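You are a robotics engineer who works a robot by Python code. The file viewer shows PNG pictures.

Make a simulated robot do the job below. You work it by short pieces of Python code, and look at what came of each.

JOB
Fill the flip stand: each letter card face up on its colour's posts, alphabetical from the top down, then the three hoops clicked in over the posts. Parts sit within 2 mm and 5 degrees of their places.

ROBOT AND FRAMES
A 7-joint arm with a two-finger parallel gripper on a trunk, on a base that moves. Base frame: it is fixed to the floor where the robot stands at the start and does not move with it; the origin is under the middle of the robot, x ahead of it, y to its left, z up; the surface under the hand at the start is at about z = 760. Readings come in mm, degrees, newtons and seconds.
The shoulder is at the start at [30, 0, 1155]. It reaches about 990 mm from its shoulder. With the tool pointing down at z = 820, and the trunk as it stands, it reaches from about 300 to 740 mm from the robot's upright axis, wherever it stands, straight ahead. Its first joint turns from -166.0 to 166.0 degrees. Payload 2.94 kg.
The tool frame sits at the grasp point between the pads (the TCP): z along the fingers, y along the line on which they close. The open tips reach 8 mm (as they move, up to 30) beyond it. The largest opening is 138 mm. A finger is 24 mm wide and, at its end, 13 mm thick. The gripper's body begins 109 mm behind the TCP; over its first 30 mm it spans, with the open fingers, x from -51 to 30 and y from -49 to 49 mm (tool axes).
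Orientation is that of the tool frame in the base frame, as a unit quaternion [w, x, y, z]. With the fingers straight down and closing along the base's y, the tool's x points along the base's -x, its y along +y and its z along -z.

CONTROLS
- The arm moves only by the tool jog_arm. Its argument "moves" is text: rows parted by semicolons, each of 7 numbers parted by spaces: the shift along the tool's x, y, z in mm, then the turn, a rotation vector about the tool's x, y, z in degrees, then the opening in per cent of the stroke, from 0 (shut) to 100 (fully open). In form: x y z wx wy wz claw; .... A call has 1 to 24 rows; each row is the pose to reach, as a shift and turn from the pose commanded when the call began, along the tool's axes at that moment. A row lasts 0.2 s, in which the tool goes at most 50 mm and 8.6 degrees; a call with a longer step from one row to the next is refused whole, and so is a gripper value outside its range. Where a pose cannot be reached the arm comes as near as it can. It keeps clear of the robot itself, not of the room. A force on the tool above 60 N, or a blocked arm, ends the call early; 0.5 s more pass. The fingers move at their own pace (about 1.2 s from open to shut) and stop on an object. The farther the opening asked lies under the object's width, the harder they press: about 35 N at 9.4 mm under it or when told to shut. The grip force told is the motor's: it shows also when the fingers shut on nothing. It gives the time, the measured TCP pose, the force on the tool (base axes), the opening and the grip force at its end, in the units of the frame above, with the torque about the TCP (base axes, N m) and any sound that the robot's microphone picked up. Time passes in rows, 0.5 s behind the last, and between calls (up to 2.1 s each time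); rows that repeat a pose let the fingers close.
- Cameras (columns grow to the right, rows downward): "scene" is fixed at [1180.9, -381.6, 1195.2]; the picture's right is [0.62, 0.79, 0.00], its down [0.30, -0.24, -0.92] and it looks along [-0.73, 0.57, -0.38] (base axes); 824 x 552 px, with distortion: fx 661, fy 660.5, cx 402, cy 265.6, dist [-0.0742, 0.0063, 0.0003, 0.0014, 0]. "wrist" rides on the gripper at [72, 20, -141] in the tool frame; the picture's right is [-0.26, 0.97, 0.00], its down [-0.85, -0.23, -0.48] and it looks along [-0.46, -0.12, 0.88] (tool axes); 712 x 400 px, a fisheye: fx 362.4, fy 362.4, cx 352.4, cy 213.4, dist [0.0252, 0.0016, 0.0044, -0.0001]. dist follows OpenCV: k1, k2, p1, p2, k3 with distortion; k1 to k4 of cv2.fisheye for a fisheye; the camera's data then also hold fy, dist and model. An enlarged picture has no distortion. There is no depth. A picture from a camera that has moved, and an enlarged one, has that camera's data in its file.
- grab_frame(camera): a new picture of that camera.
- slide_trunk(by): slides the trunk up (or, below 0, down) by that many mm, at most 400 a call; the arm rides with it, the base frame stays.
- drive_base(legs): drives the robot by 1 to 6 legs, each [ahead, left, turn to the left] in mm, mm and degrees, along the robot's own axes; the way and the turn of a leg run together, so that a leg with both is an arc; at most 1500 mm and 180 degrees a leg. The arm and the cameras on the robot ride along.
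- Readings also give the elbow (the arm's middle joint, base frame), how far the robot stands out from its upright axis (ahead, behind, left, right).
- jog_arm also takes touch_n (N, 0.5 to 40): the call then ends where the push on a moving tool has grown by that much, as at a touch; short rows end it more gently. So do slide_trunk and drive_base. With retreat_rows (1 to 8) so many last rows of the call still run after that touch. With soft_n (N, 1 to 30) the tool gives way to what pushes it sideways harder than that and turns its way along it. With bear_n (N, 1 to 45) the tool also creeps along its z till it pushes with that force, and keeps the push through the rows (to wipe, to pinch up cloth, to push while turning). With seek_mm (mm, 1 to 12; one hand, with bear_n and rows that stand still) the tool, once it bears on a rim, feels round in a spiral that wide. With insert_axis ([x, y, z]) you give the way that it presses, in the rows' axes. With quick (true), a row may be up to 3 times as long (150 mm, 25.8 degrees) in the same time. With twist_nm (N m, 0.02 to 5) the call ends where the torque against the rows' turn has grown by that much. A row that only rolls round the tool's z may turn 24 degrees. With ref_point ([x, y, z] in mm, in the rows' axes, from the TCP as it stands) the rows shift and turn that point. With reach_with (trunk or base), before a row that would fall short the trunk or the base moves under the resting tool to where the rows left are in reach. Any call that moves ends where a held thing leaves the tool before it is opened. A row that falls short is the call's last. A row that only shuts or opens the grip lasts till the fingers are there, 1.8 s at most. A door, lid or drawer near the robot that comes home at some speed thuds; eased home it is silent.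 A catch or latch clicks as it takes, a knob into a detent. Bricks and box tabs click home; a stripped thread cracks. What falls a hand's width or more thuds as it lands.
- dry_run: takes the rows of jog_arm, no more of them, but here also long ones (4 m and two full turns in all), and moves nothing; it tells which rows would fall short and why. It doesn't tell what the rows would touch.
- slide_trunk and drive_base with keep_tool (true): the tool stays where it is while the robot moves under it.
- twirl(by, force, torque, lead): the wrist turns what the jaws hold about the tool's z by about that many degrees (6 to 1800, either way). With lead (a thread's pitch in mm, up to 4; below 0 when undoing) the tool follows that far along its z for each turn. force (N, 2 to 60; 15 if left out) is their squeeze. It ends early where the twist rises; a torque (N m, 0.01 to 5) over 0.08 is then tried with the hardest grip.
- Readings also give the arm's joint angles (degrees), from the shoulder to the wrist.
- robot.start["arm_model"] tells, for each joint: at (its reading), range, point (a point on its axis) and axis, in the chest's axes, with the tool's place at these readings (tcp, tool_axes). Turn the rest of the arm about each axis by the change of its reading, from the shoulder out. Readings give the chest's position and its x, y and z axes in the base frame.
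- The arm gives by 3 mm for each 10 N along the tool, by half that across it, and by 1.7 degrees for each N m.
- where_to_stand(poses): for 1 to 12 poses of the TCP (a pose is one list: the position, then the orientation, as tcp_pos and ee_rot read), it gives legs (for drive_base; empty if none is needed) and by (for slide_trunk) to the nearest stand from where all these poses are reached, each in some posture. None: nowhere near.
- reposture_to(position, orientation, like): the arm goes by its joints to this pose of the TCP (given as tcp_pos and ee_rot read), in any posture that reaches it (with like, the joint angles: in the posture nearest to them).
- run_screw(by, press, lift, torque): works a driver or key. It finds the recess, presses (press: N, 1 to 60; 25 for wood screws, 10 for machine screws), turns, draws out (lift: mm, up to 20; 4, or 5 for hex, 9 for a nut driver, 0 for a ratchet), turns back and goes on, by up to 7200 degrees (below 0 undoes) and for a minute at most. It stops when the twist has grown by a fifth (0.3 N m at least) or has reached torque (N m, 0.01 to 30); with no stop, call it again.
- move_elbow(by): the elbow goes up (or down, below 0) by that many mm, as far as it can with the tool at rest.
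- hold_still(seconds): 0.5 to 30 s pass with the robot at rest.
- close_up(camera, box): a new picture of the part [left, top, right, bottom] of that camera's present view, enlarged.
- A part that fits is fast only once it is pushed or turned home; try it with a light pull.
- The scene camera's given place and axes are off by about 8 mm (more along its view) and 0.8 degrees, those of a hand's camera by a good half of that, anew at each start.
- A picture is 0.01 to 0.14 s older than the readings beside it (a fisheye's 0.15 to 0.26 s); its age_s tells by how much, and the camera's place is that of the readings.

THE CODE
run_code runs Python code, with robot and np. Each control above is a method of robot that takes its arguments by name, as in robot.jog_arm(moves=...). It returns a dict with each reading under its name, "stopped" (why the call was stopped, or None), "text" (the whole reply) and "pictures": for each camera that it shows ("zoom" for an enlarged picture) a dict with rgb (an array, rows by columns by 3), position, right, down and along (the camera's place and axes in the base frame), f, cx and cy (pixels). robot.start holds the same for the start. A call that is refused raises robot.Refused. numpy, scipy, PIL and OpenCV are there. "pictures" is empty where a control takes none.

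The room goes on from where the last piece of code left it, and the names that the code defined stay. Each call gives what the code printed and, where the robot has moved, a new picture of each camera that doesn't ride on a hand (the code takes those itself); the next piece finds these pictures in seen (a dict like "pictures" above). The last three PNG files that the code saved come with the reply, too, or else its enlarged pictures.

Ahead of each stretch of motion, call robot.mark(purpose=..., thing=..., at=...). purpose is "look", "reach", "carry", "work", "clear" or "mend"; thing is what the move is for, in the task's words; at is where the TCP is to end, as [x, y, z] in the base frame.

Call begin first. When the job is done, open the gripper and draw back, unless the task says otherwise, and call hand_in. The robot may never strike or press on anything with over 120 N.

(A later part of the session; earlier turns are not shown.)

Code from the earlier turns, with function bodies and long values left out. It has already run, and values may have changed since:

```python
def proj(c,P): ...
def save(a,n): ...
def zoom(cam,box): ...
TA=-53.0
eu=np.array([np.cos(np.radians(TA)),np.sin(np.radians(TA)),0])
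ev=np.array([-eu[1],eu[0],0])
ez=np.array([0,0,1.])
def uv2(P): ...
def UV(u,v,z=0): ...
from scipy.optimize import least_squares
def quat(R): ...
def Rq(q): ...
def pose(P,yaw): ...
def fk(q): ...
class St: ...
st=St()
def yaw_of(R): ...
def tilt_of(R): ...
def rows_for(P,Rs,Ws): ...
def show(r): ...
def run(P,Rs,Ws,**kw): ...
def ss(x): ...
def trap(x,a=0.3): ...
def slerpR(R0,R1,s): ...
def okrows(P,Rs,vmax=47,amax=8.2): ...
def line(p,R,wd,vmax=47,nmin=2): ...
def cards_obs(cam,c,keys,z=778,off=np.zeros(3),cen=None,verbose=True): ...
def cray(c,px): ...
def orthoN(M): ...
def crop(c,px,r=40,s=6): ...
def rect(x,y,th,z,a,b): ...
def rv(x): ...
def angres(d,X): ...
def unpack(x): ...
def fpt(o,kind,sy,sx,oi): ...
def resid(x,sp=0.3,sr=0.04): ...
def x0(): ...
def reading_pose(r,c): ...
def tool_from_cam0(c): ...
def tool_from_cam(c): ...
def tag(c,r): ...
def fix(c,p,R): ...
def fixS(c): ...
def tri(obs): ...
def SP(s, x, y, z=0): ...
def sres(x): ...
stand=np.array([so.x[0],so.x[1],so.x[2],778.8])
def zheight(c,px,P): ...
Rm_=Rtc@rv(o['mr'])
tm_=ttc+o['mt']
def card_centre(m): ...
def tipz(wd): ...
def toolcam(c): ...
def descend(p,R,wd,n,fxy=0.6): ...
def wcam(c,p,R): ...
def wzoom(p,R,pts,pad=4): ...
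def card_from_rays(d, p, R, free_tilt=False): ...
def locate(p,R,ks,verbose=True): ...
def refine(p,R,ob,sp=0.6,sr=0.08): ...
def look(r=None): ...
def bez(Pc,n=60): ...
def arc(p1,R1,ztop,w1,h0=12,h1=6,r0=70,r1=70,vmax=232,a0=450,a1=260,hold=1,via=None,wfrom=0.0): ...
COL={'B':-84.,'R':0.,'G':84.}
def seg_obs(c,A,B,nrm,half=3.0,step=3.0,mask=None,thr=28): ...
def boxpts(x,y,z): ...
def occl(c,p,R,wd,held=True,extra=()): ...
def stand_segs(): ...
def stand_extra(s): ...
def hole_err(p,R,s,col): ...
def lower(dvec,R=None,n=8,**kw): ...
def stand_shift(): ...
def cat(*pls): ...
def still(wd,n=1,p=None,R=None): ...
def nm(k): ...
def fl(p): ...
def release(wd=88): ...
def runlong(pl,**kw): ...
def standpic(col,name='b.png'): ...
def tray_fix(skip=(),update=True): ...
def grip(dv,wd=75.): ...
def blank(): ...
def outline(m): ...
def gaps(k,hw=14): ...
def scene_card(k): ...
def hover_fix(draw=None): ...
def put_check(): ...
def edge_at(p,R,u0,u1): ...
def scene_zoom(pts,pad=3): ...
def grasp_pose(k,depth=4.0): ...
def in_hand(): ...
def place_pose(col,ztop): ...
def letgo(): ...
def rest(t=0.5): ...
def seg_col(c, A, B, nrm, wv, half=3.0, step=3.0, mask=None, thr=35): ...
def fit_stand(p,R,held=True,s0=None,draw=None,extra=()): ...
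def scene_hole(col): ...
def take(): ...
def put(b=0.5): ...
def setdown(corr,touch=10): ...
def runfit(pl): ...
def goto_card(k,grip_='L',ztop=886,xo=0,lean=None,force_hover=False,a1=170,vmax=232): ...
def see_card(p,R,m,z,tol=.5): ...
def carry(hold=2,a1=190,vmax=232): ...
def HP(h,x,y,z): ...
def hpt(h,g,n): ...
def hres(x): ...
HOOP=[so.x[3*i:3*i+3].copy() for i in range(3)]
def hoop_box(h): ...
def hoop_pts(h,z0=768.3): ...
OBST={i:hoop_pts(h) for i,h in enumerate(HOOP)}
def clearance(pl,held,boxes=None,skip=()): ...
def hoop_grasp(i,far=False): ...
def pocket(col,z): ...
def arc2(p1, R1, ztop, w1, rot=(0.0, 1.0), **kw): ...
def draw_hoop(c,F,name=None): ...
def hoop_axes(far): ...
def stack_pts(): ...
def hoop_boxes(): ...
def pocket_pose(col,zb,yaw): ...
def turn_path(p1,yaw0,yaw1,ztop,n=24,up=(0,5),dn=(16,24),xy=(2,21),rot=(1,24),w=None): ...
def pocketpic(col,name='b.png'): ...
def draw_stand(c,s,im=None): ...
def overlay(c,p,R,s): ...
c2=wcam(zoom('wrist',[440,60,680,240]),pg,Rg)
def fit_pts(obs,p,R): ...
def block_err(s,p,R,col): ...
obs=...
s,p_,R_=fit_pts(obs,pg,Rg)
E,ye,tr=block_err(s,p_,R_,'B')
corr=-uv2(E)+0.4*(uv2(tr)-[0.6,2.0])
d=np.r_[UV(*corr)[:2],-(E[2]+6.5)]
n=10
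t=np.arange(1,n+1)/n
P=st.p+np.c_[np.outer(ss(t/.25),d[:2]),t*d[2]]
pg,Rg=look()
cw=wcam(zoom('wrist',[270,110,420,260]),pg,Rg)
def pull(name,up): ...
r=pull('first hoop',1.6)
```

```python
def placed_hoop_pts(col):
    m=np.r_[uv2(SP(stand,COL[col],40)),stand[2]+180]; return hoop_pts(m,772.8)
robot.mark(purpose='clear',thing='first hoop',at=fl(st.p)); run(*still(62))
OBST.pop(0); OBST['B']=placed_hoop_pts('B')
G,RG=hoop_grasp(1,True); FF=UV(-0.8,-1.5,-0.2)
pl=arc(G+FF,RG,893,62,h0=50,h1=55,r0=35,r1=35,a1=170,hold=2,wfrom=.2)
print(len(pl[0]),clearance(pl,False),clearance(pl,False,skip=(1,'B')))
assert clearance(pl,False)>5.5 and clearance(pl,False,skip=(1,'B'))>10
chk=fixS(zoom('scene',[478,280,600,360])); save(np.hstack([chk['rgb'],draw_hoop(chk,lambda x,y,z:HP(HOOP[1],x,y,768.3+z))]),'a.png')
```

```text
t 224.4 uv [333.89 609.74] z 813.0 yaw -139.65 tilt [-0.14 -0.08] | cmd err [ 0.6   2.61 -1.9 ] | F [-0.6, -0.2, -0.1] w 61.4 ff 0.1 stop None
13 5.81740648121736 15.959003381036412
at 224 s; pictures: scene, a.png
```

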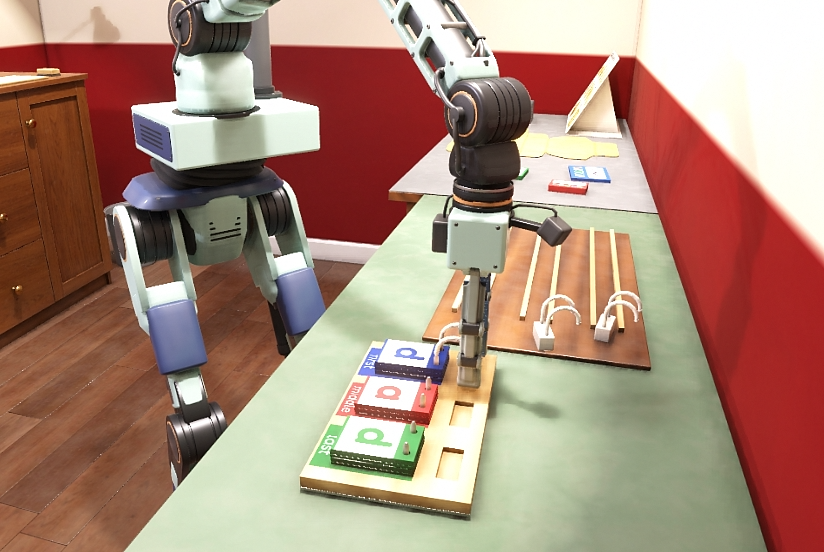

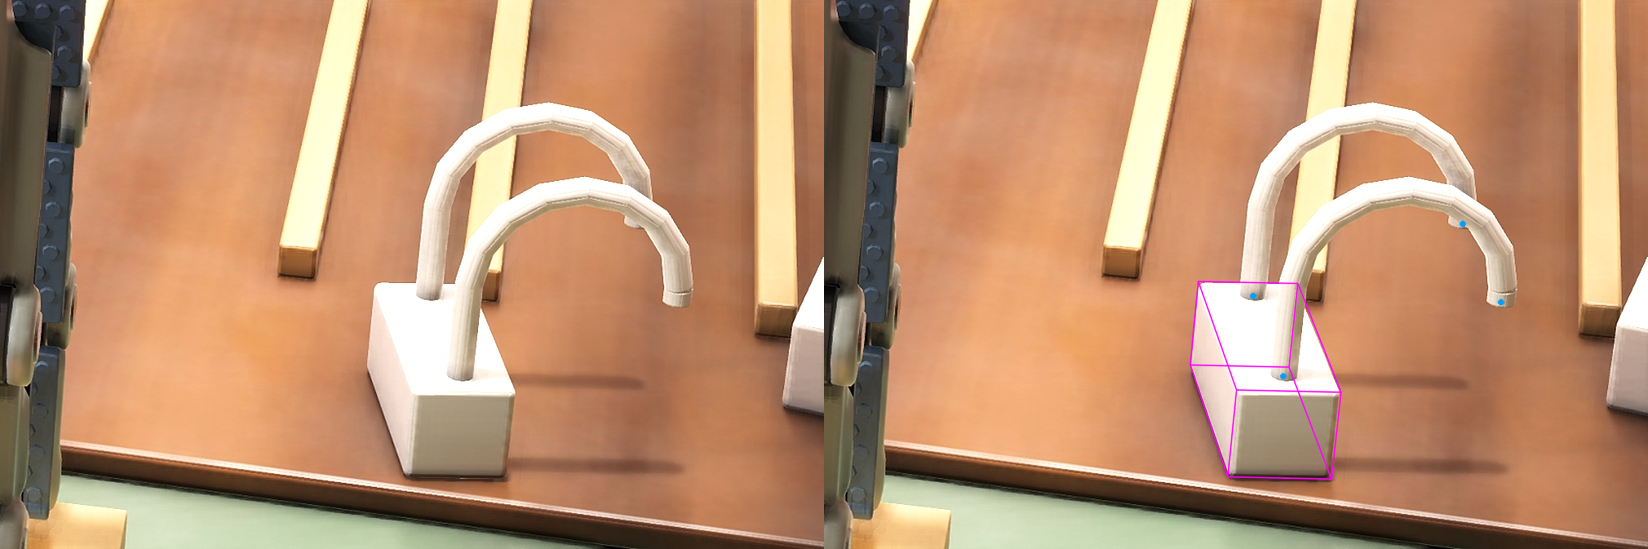

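```python
pl=arc(G+FF,RG,899,62,h0=58,h1=62,r0=35,r1=35,a1=170,vmax=190,hold=2,wfrom=.2)
print(len(pl[0]),clearance(pl,False)); assert clearance(pl,False)>5.5
robot.mark(purpose='reach',thing='second hoop',at=fl(G))
r=runlong(pl); print(r['joint angles']); pg,Rg=look(); print('read-G',uv2(pg-G),(pg-G)[2])
c=wcam(zoom('wrist',[260,60,440,260]),pg,Rg)
save(np.hstack([c['rgb'],draw_hoop(c,lambda x,y,z:HP(HOOP[1],x,y,768.3+z))]),'a.png'); zs=pocketpic('B')
```

```text
14 6.78088942438476
t 227.4 uv [211.33 683.56] z 808.9 yaw -128.82 tilt [-0.22  0.05] | cmd err [1.24 0.9  0.96] | F [0.3, -0.1, 0.7] w 61.4 ff 0.1 stop None
[-19.2, 65.1, -5.7, 64.3, 6.9, 50.8, 141.2]
read-G [ 0.5  -0.38] 0.7398883609776021
at 227 s; pictures: scene, a.png, b.png
```

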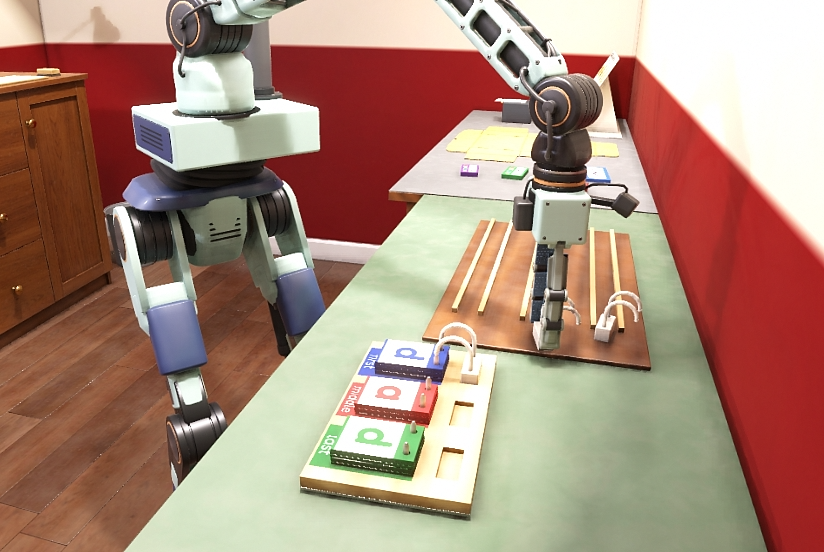

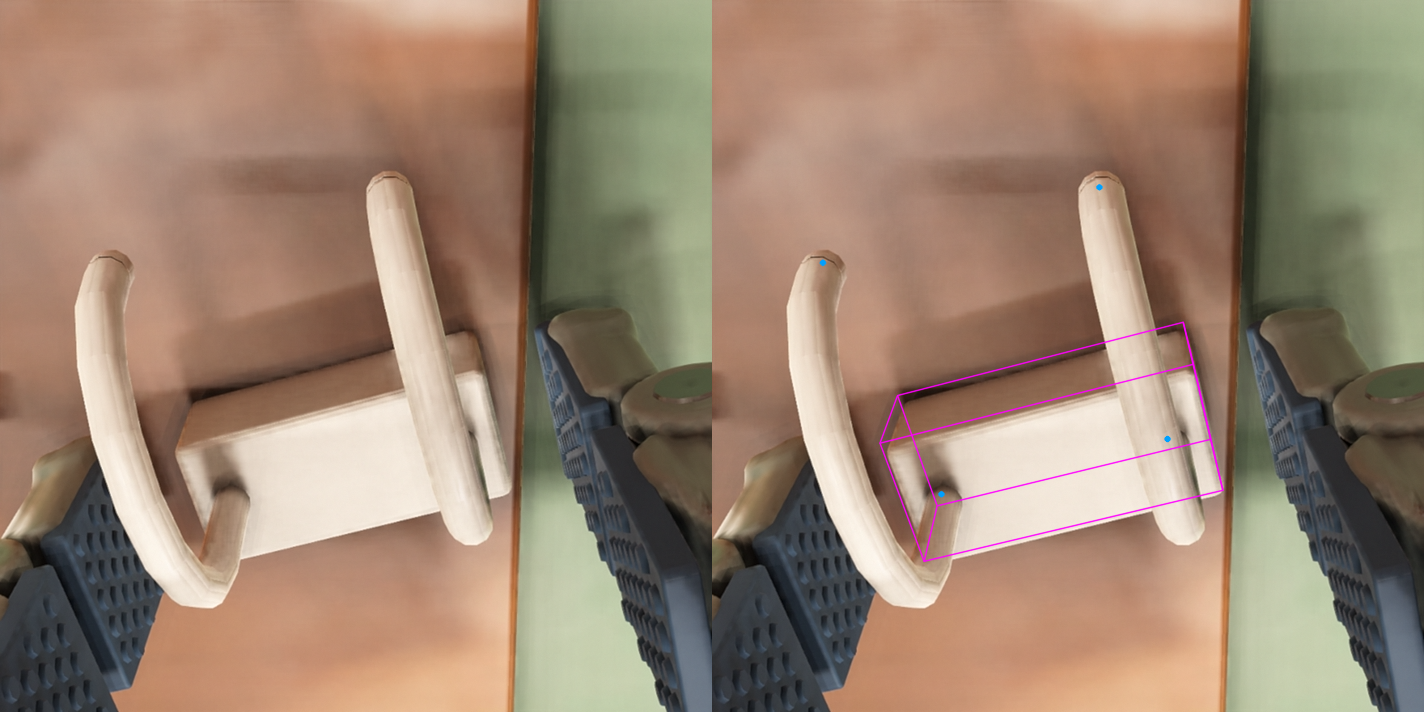

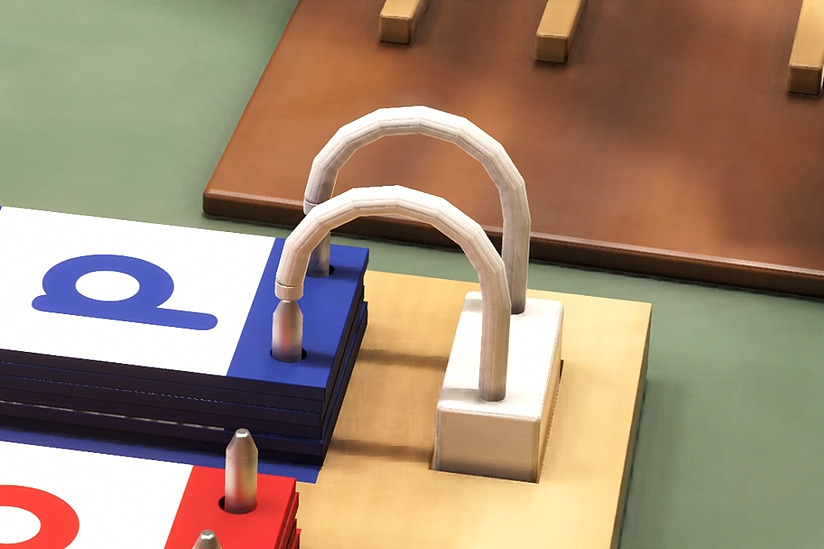

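```python
r=grip(np.zeros(3),35.)
pg,Rg=look(); HPt=(HP(HOOP[1],0,0,768.3)-pg)@Rg; print(HPt)
st.hA=hoop_axes(True); st.ho=np.array([HPt[0]-.5,0.2,HPt[2]])
ct=toolcam(zoom('wrist',[285,135,405,255]))
save(np.hstack([ct['rgb'],draw_hoop(ct,lambda x,y,z:st.ho+st.hA@[x,y,z])]),'a.png'); print(st.ho)
save(zoom('scene',[490,275,620,362])['rgb'],'b.png')
```

```text
t 228.5 uv [211.19 683.54] z 808.8 yaw -128.82 tilt [-0.22  0.05] | cmd err [1.1  0.88 0.86] | F [-0.6, 0.0, 0.8] w 45.8 ff 34.6 stop None
[ 0.38 -0.19 40.48]
[-0.12  0.2  40.48]
at 229 s; pictures: scene, a.png, b.png
```

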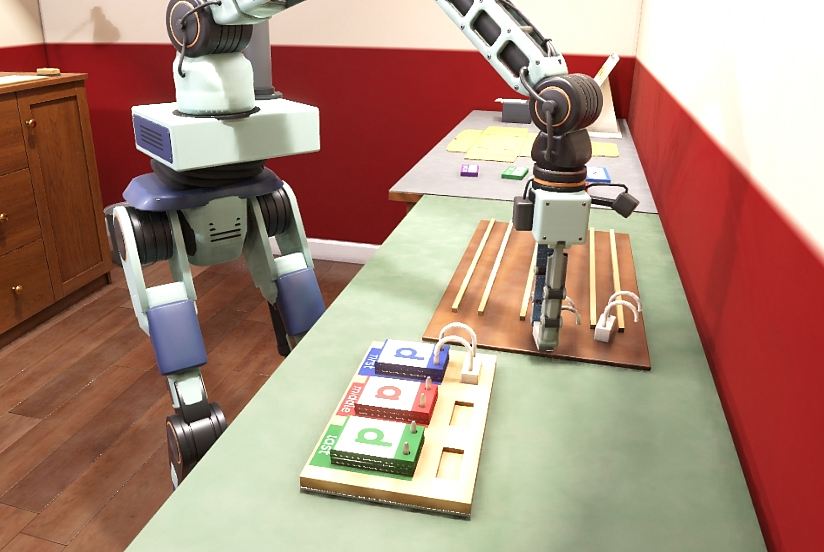

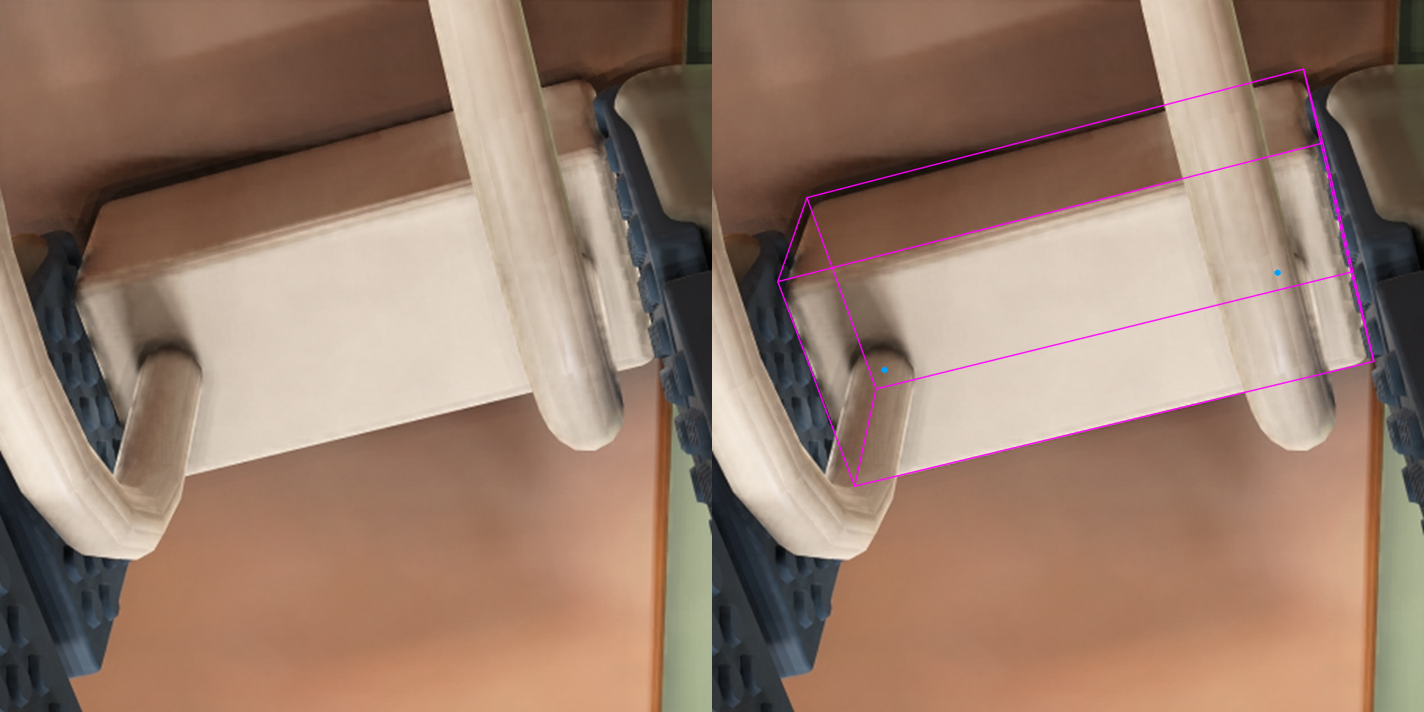

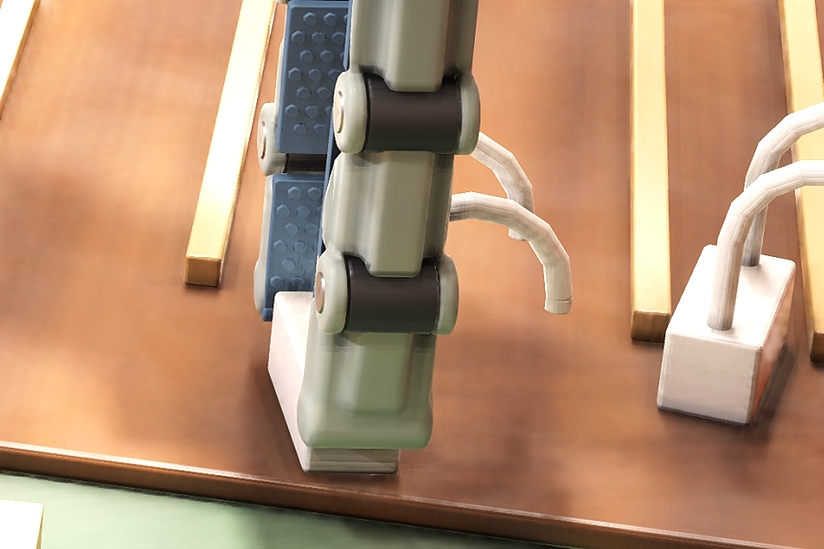

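```python
st.ho=np.array([-0.5,0.1,40.3]); OBST.pop(1,None)
YN=TA+stand[2]+90
PH,RH=pocket_pose('R',stand[3]+5,YN); PH=PH-UV(0.6,1.8)
best=None
for zt in (870,880,890):
  for xy in ((2,17),(2,19),(3,16)):
    for dn in ((15,24),(17,24)):
        pl=turn_path(PH,yaw_of(st.R),YN,zt,up=(0,7),xy=xy,dn=dn,rot=(0.5,24))
        print(zt,xy,dn,okrows(pl[0],pl[1],49.5,8.55),round(clearance(pl,True,hoop_boxes(),skip=('stacks',)),1),round(clearance(pl,True,hoop_boxes()),1))
```

```text
870 (2, 17) (15, 24) True 1.7 1.7
870 (2, 17) (17, 24) True 1.7 1.7
870 (2, 19) (15, 24) True 1.9 1.9
870 (2, 19) (17, 24) True 1.9 1.9
870 (3, 16) (15, 24) True 1.9 1.9
870 (3, 16) (17, 24) True 1.9 1.9
880 (2, 17) (15, 24) True 9.3 9.3
880 (2, 17) (17, 24) True 9.3 9.3
880 (2, 19) (15, 24) True 9.6 9.6
880 (2, 19) (17, 24) True 9.6 9.6
880 (3, 16) (15, 24) True 9.3 9.3
880 (3, 16) (17, 24) True 9.3 9.3
890 (2, 17) (15, 24) True 16.4 11.0
890 (2, 17) (17, 24) True 16.5 11.0
890 (2, 19) (15, 24) True 16.4 11.0
890 (2, 19) (17, 24) True 16.5 11.0
890 (3, 16) (15, 24) True 16.4 11.0
890 (3, 16) (17, 24) True 16.5 11.0
at 229 s; pictures: none, as the robot has not moved
```

```python
pl=turn_path(PH,yaw_of(st.R),YN,890,up=(0,7),xy=(2,17),dn=(15,24),rot=(0.5,24))
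robot.mark(purpose='carry',thing='second hoop',at=fl(PH-11*ez))
r=runlong(pl); print(r['joint angles']); rest(); pg,Rg=look(); save(st.img['rgb'],'c.png')
zs=pocketpic('R'); save(overlay(zs,pg,Rg,stand),'b.png')
cw=wcam(zoom('wrist',[270,110,420,260]),pg,Rg); c2=wcam(zoom('wrist',[110,60,300,290]),pg,Rg)
save(np.vstack([np.hstack([cw['rgb'],c2['rgb']]),np.hstack([overlay(cw,pg,Rg,stand),overlay(c2,pg,Rg,stand)])]),'a.png'); block_err(stand,pg,Rg,'R')
```

```text
t 233.6 uv [417.3  614.25] z 822.2 yaw 40.49 tilt [-0.15  0.29] | cmd err [-0.49  2.64 -1.9 ] | F [-0.3, 0.8, -0.2] w 45.8 ff 34.8 stop None
[12.0, 74.1, 24.8, 46.4, -26.4, 63.7, -32.8]
t 234.1 uv [417.54 614.07] z 822.6 yaw 40.35 tilt [-0.15  0.29] | cmd err [-0.25  2.46 -1.5 ] | F [-0.3, -0.6, -0.4] w 45.8 ff 34.4 stop None
block-pocket [-1.03  0.5 ] above top 3.75 yaw 0.13 true-cmd [-0.3  2.1] -1.25
at 234 s; pictures: scene, c.png, b.png, a.png
```

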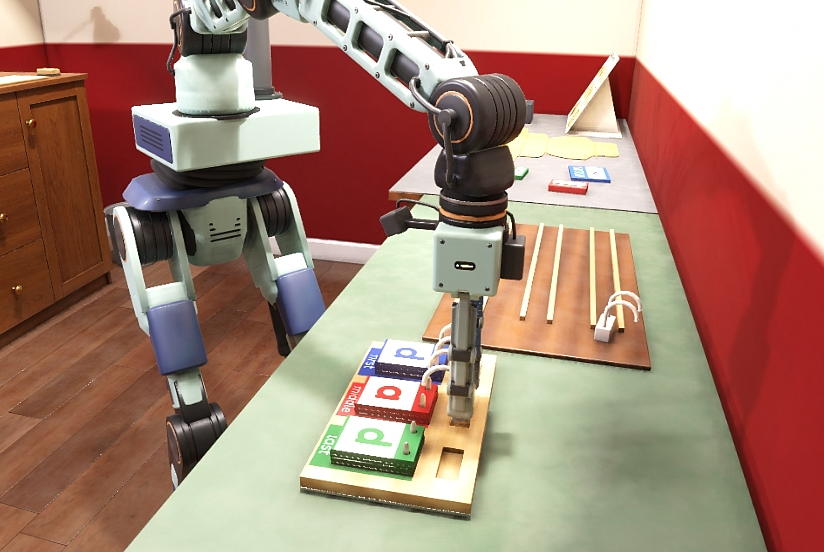

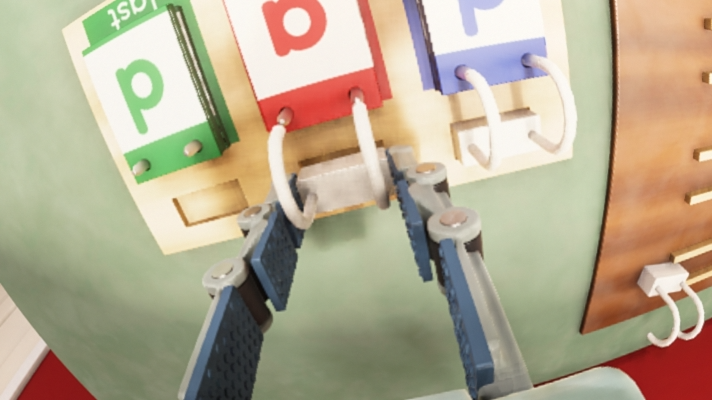

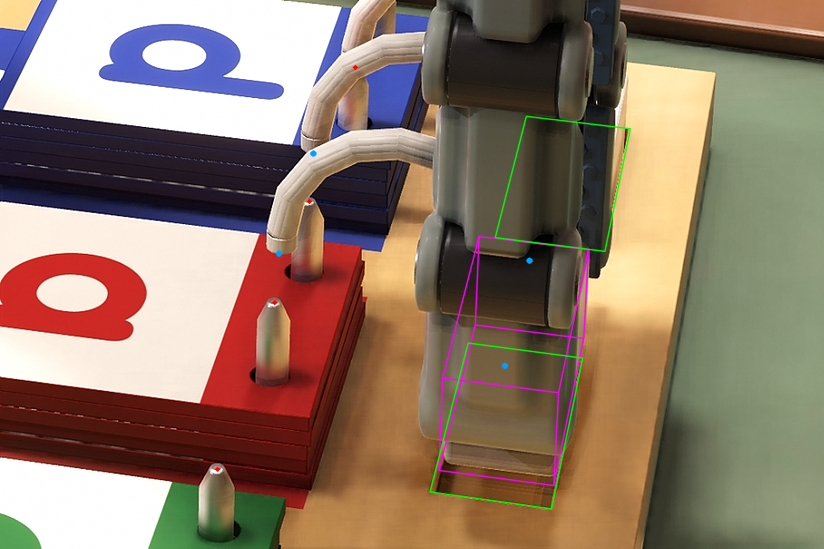

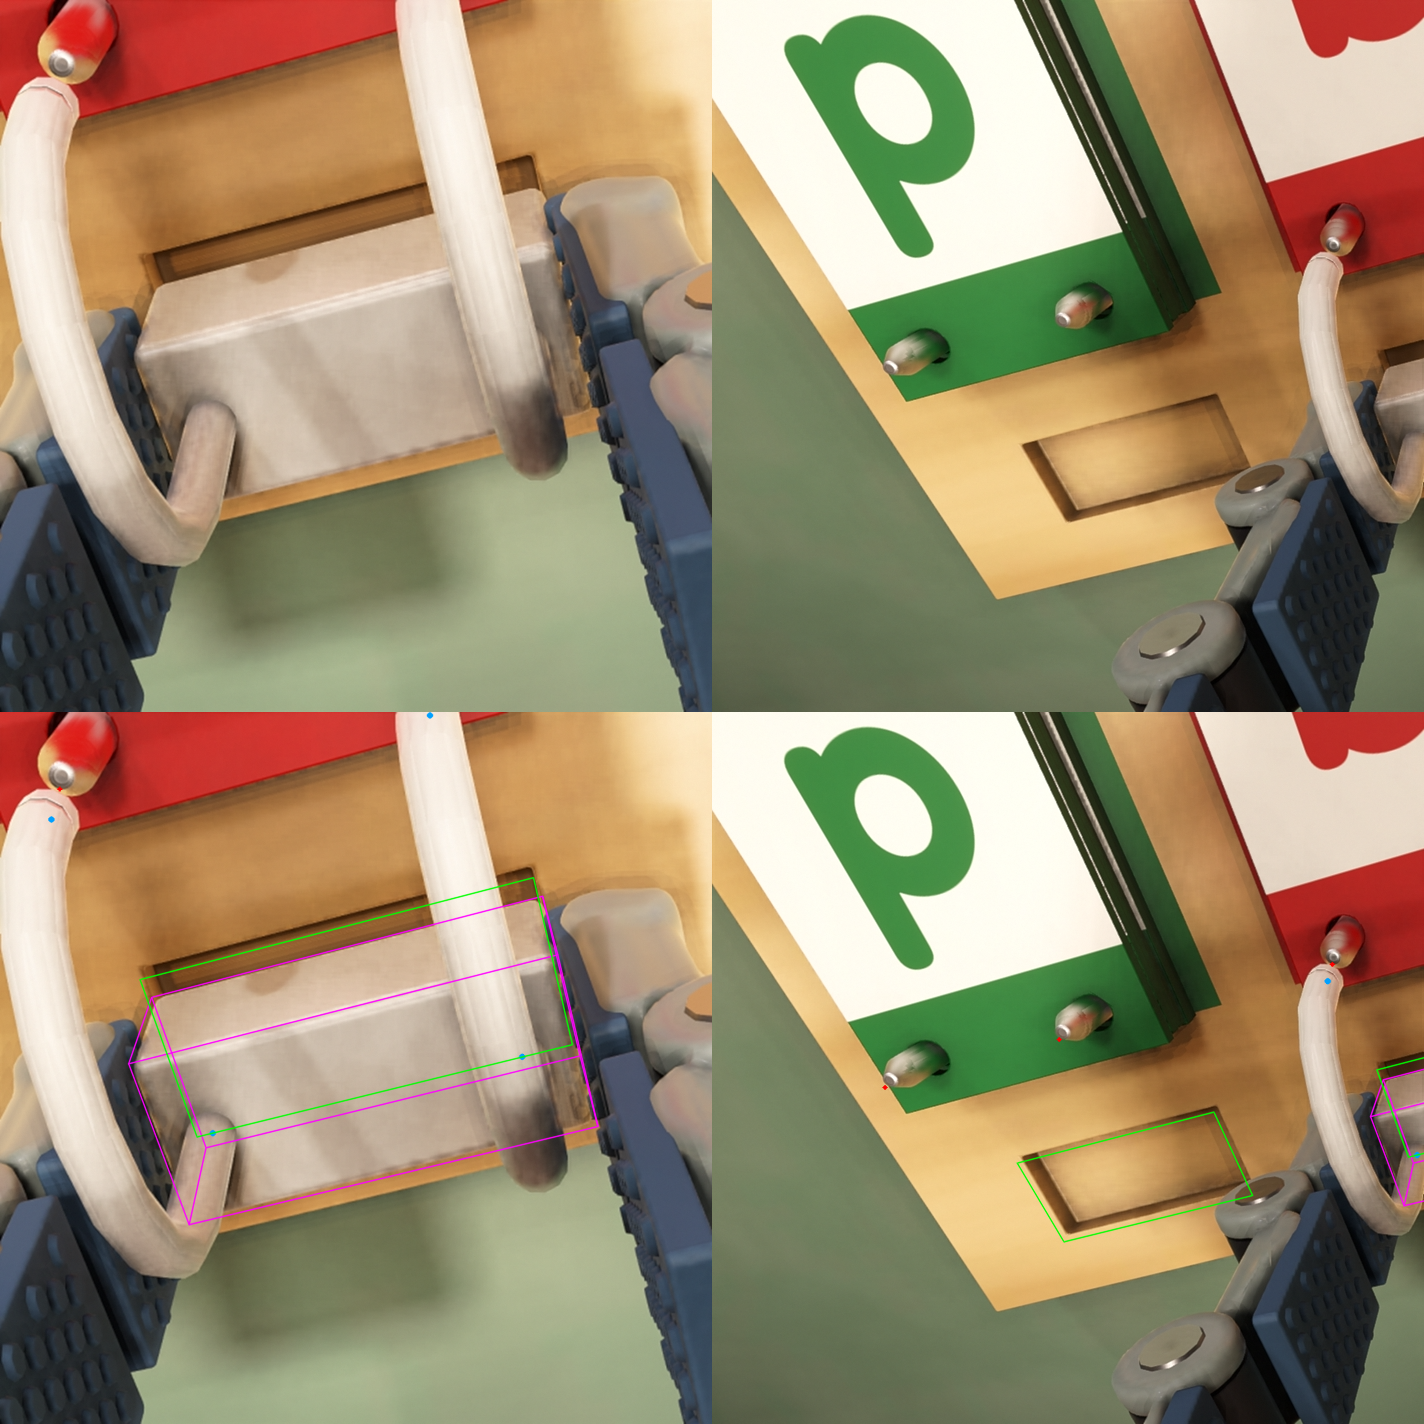

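```python
obs=[(cw,(23.5,29.4,0),(144,255)),(cw,(-23.5,29.4,0),(532,155)),(cw,(17,0,30),(61,64)),(c2,(107.5,29.4,0),(310,444)),(c2,(60.5,29.4,0),(505,394)),(c2,(107.5,50.6,0),(356,522)),(c2,(101,0,30),(179,367)),(c2,(67,0,30),(351,320)),(c2,(17,0,30),(621,244)),(c2,(50,9,0),(509,293))]
st.ho=np.array([-0.3,0.1,40.2])
s,p_,R_=fit_pts(obs,pg,Rg); E,ye,tr=block_err(s,p_,R_,'R')
sh_=SP(s,0,40)-SP(stand,0,40)
save(np.hstack([overlay(wcam(zoom('wrist',[270,110,420,260]),p_,R_),p_,R_,s)]),'a.png'); save(overlay(zs,p_-sh_,R_,stand),'b.png')
```

```text
stand [420.9  573.19   3.23 776.95  -0.03  -0.2 ] max px 1.9
block-pocket [-0.79  0.97] above top 5.72 yaw 0.03 true-cmd [-0.21  2.8 ] 0.61
at 234 s; pictures: a.png, b.png
```

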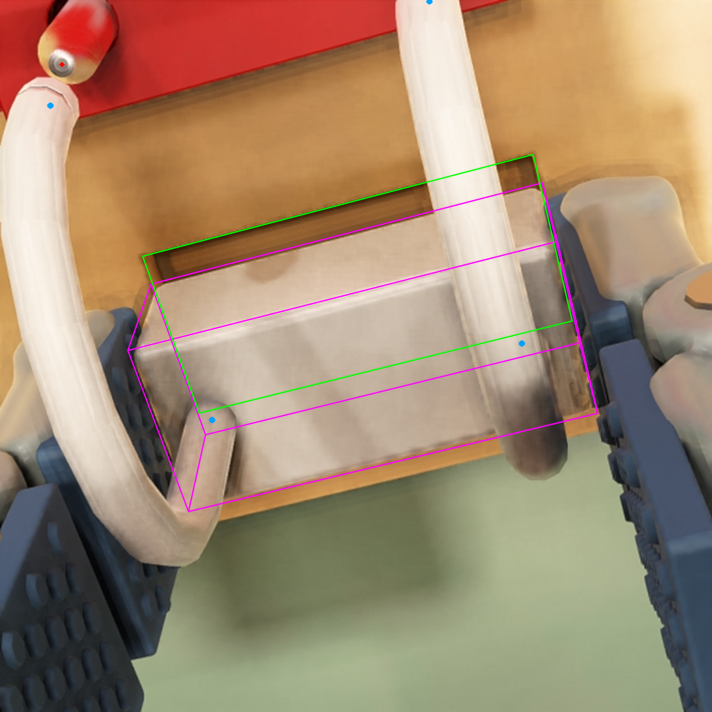

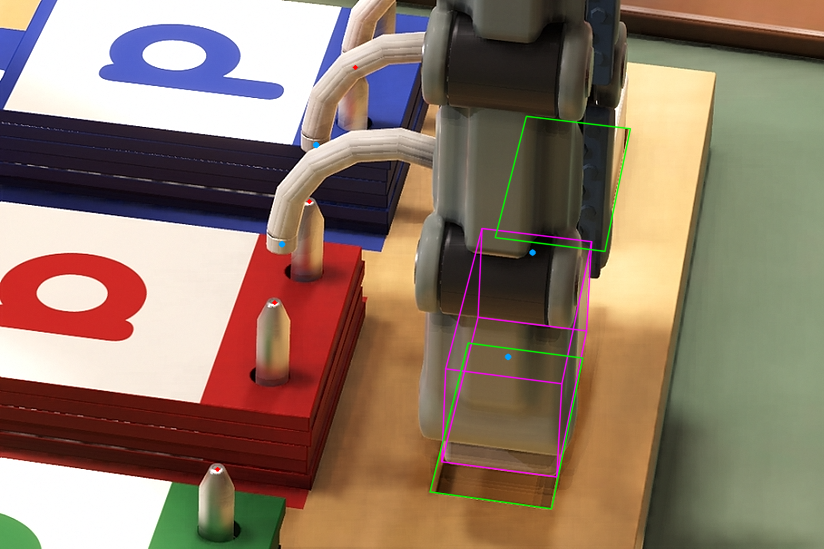

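```python
def insert(name,E,tr,exp=(0.6,2.0)):
    corr=-uv2(E)+0.4*(uv2(tr)-exp); print(corr); assert np.abs(corr).max()<2.5
    robot.mark(purpose='work',thing=name,at=fl(st.p-ez*(E[2]+6)))
    d=np.r_[UV(*corr)[:2],-(E[2]+6.7)]; n=10; t=np.arange(1,n+1)/n
    P=st.p+np.c_[np.outer(ss(t/.25),d[:2]),t*d[2]]
    r=run(P,[st.R]*n,[st.w]*n,touch_n=8); print([l for l in r['text'].split('\n') if 'heard' in l or 'stopped' in l]); return r
r=insert('second hoop',E,tr)
pg,Rg=look(); zs=pocketpic('R'); block_err(stand,pg,Rg,'R'); save(zoom('wrist',[270,100,420,250])['rgb'],'a.png')
```

```text
[ 0.47 -0.66]
t 236.5 uv [418.53 613.07] z 813.1 yaw 40.24 tilt [ 0.11 -0.03] | cmd err [0.28 2.11 1.42] | F [1.0, 1.2, 2.5] w 45.8 ff 35.1 stop None
['heard: snap']
block-pocket [ 0.66 -0.3 ] above top -5.98 yaw 0.08 true-cmd [0.75 2.38] 1.34
at 237 s; pictures: scene, b.png, a.png
```

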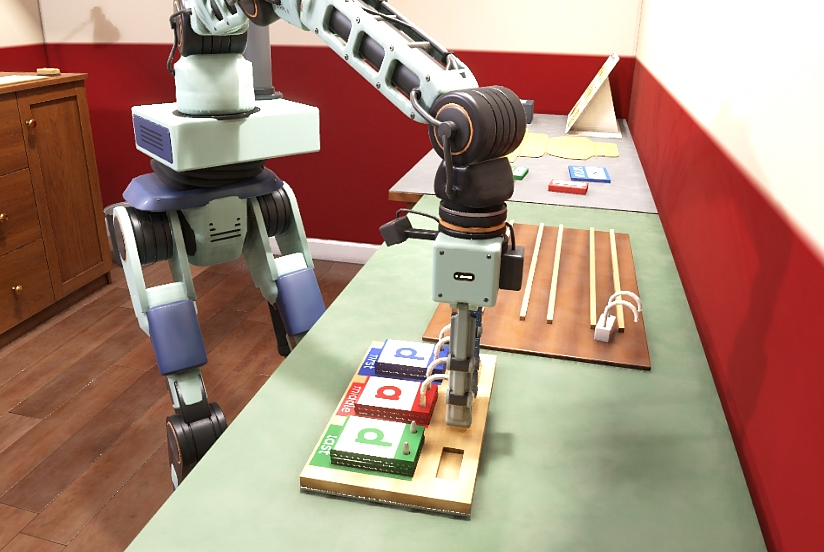

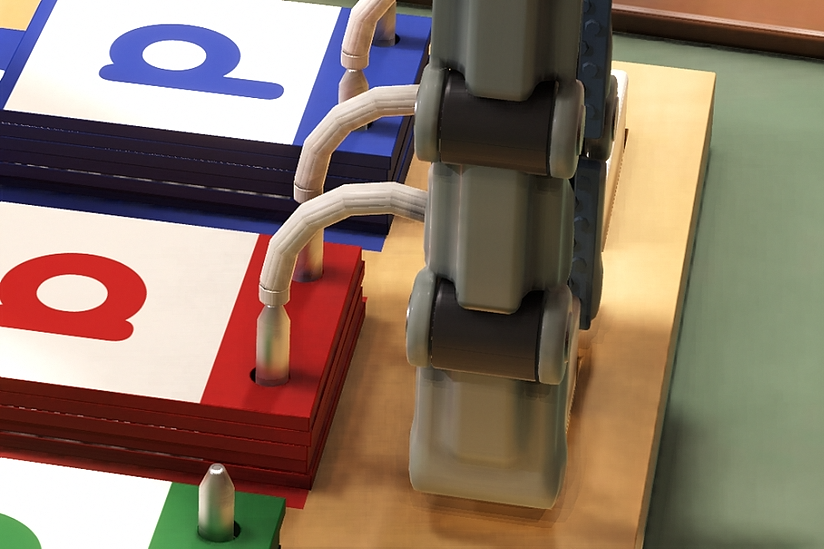

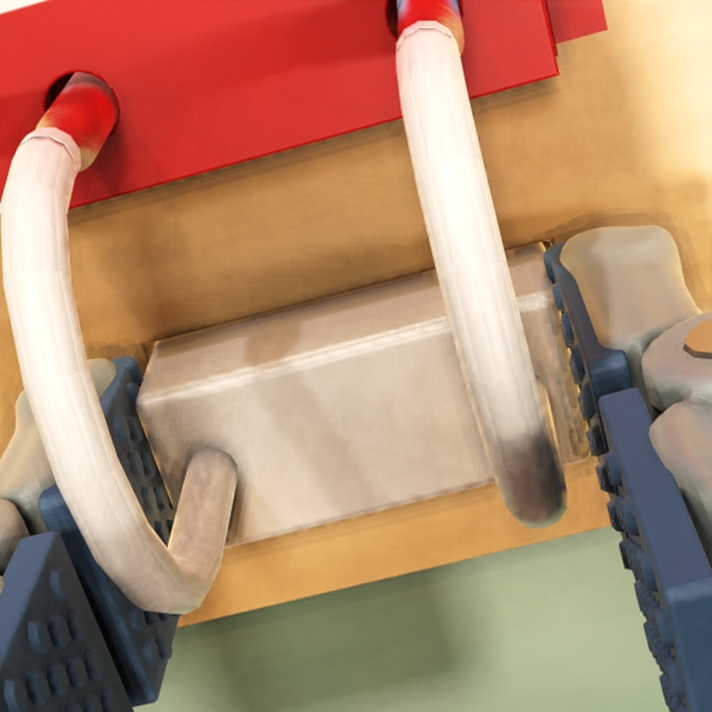

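```python
r=pull('second hoop',3.1); fz=[l for l in r['text'].split('\n') if 'mean force' in l][0]; fz=float(fz.strip(']').split(',')[-1]); print(fz)
zs=pocketpic('R')
if fz<-1.5:
    robot.mark(purpose='clear',thing='second hoop',at=fl(st.p)); run(*still(62))
chk=fixS(zoom('scene',[560,280,660,350])); save(draw_hoop(chk,lambda x,y,z:HP(HOOP[2],x,y,768.3+z)),'a.png')
```

```text
t 237.6 uv [418.59 613.15] z 813.1 yaw 40.24 tilt [ 0.11 -0.03] | cmd err [ 0.34  2.19 -1.68] | F [-1.7, 2.1, -4.2] w 45.8 ff 34.4 stop None
['wrist_force: [-1.7, 2.1, -4.2]', 'mean force: [-1.85, 1.79, -3.36]', 'finger_force: 34.4']
-3.36
t 238.8 uv [418.59 613.15] z 813.2 yaw 40.24 tilt [ 0.11 -0.03] | cmd err [ 0.34  2.19 -1.58] | F [-0.3, -0.6, -0.3] w 61.5 ff 0.1 stop None
at 239 s; pictures: scene, b.png, a.png
```

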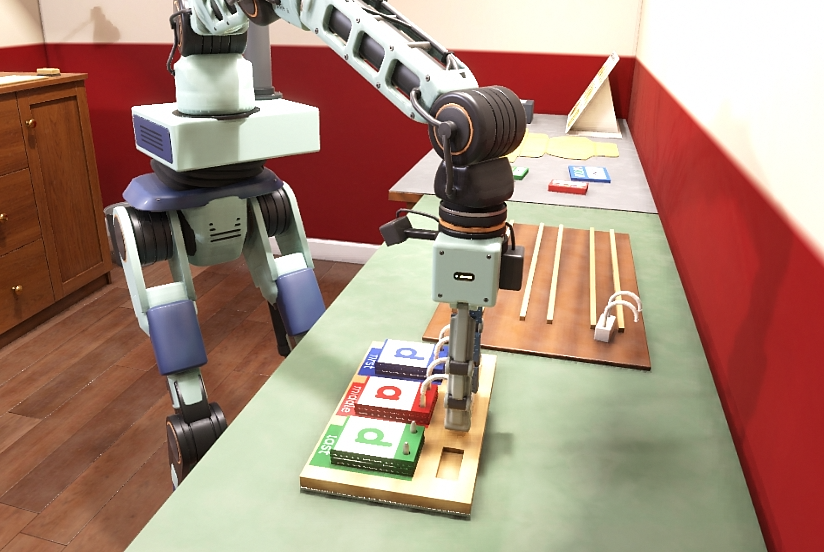

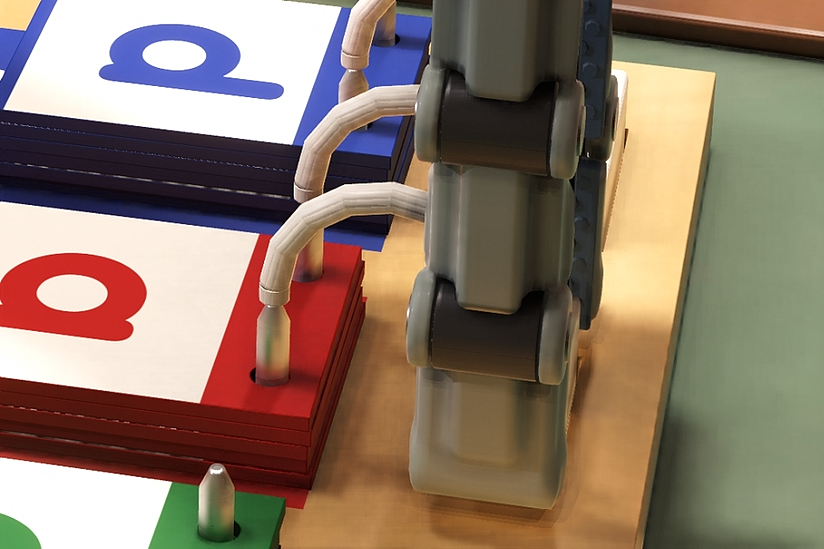

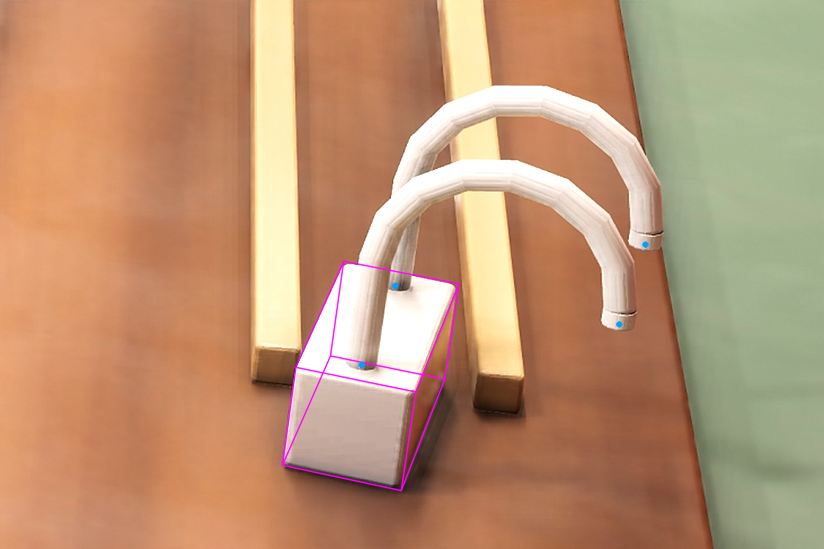

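```python
OBST['R']=placed_hoop_pts('R')
G,RG=hoop_grasp(2); G=G+0.5*ez; FF=UV(-0.7,-1.3,-0.2)
pl=arc(G+FF,RG,899,62,h0=58,h1=62,r0=35,r1=35,a1=170,vmax=200,hold=2,wfrom=.2)
print(len(pl[0]),clearance(pl,False),clearance(pl,False,skip=(2,'R'))); assert clearance(pl,False)>5.5
robot.mark(purpose='reach',thing='third hoop',at=fl(G))
r=runlong(pl); print(r['joint angles']); pg,Rg=look(); print('read-G',uv2(pg-G),(pg-G)[2])
c=wcam(zoom('wrist',[240,110,460,330]),pg,Rg)
save(np.hstack([c['rgb'],draw_hoop(c,lambda x,y,z:HP(HOOP[2],x,y,768.3+z))]),'a.png'); zs=pocketpic('R')
```

```text
18 7.539818542080539 9.835221371181106
t 242.5 uv [164.36 764.29] z 808.3 yaw 27.29 tilt [-0.26 -0.01] | cmd err [ 0.78  1.26 -0.14] | F [0.9, -0.2, 0.4] w 61.5 ff 0.0 stop None
[-16.5, 80.5, 19.9, 33.3, -21.0, 68.3, 0.8]
read-G [ 0.35 -0.15] -0.07718441124734454
at 243 s; pictures: scene, a.png, b.png
```

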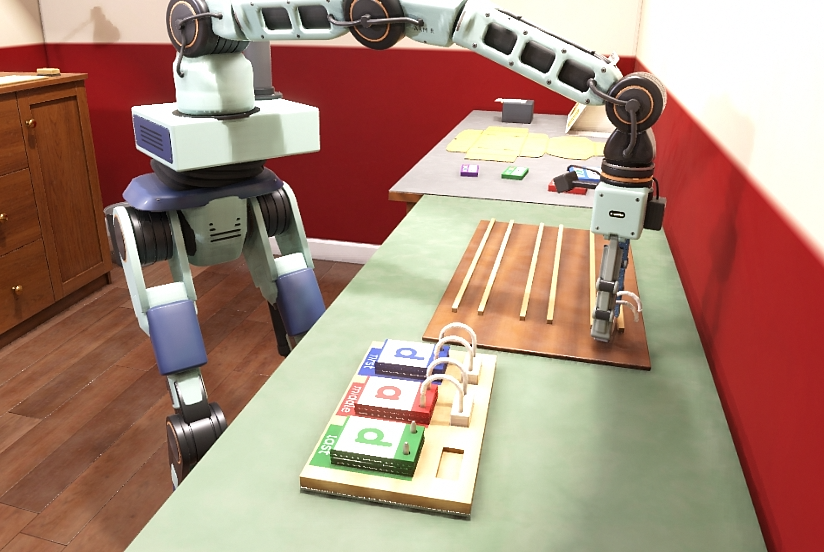

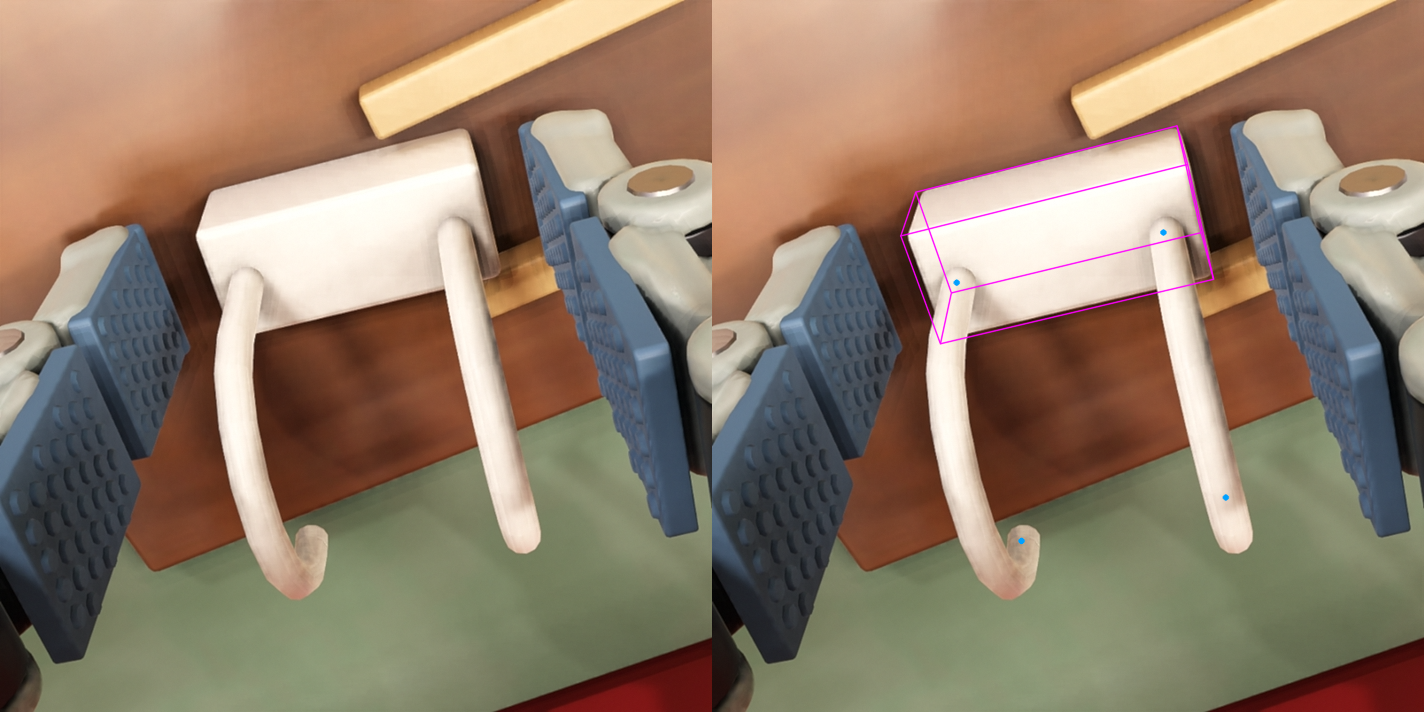

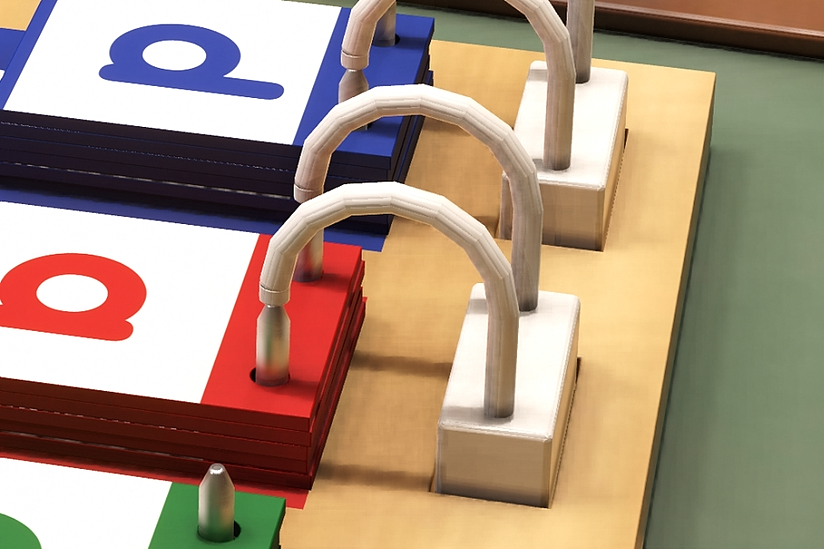

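```python
r=grip(np.zeros(3),35.)
pg,Rg=look(); HPt=(HP(HOOP[2],0,0,768.3)-pg)@Rg; print(HPt)
st.hA=hoop_axes(False); st.ho=np.array([HPt[0],0.15,HPt[2]]); OBST.pop(2,None)
ct=toolcam(zoom('wrist',[285,135,405,255]))
save(np.hstack([ct['rgb'],draw_hoop(ct,lambda x,y,z:st.ho+st.hA@[x,y,z])]),'a.png'); print(st.ho)
M=UV(330,688,890)
pl1=turn_path(M,yaw_of(st.R),-57,890,n=14,up=(0,8),xy=(1.5,14),dn=(12,14),rot=(1.5,14))
print(okrows(pl1[0],pl1[1],49.5,8.55),clearance(pl1,True,hoop_boxes()),robot.dry_run(moves=rows_for(*pl1))['text'],np.c_[uv2(pl1[0]),pl1[0][:,2]][:4])
```

```text
t 243.7 uv [164.34 764.43] z 808.1 yaw 26.82 tilt [-0.26 -0.01] | cmd err [ 0.76  1.4  -0.34] | F [-0.5, 0.2, -0.4] w 45.9 ff 34.4 stop None
[-0.06  0.55 40.31]
[-0.06  0.15 40.31]
True 54.872996671103714 every row is in reach [[163.58 763.02 811.95]
 [164.36 762.67 821.18]
 [170.19 760.04 834.25]
 [180.89 755.22 849.22]]
at 244 s; pictures: scene, a.png
```

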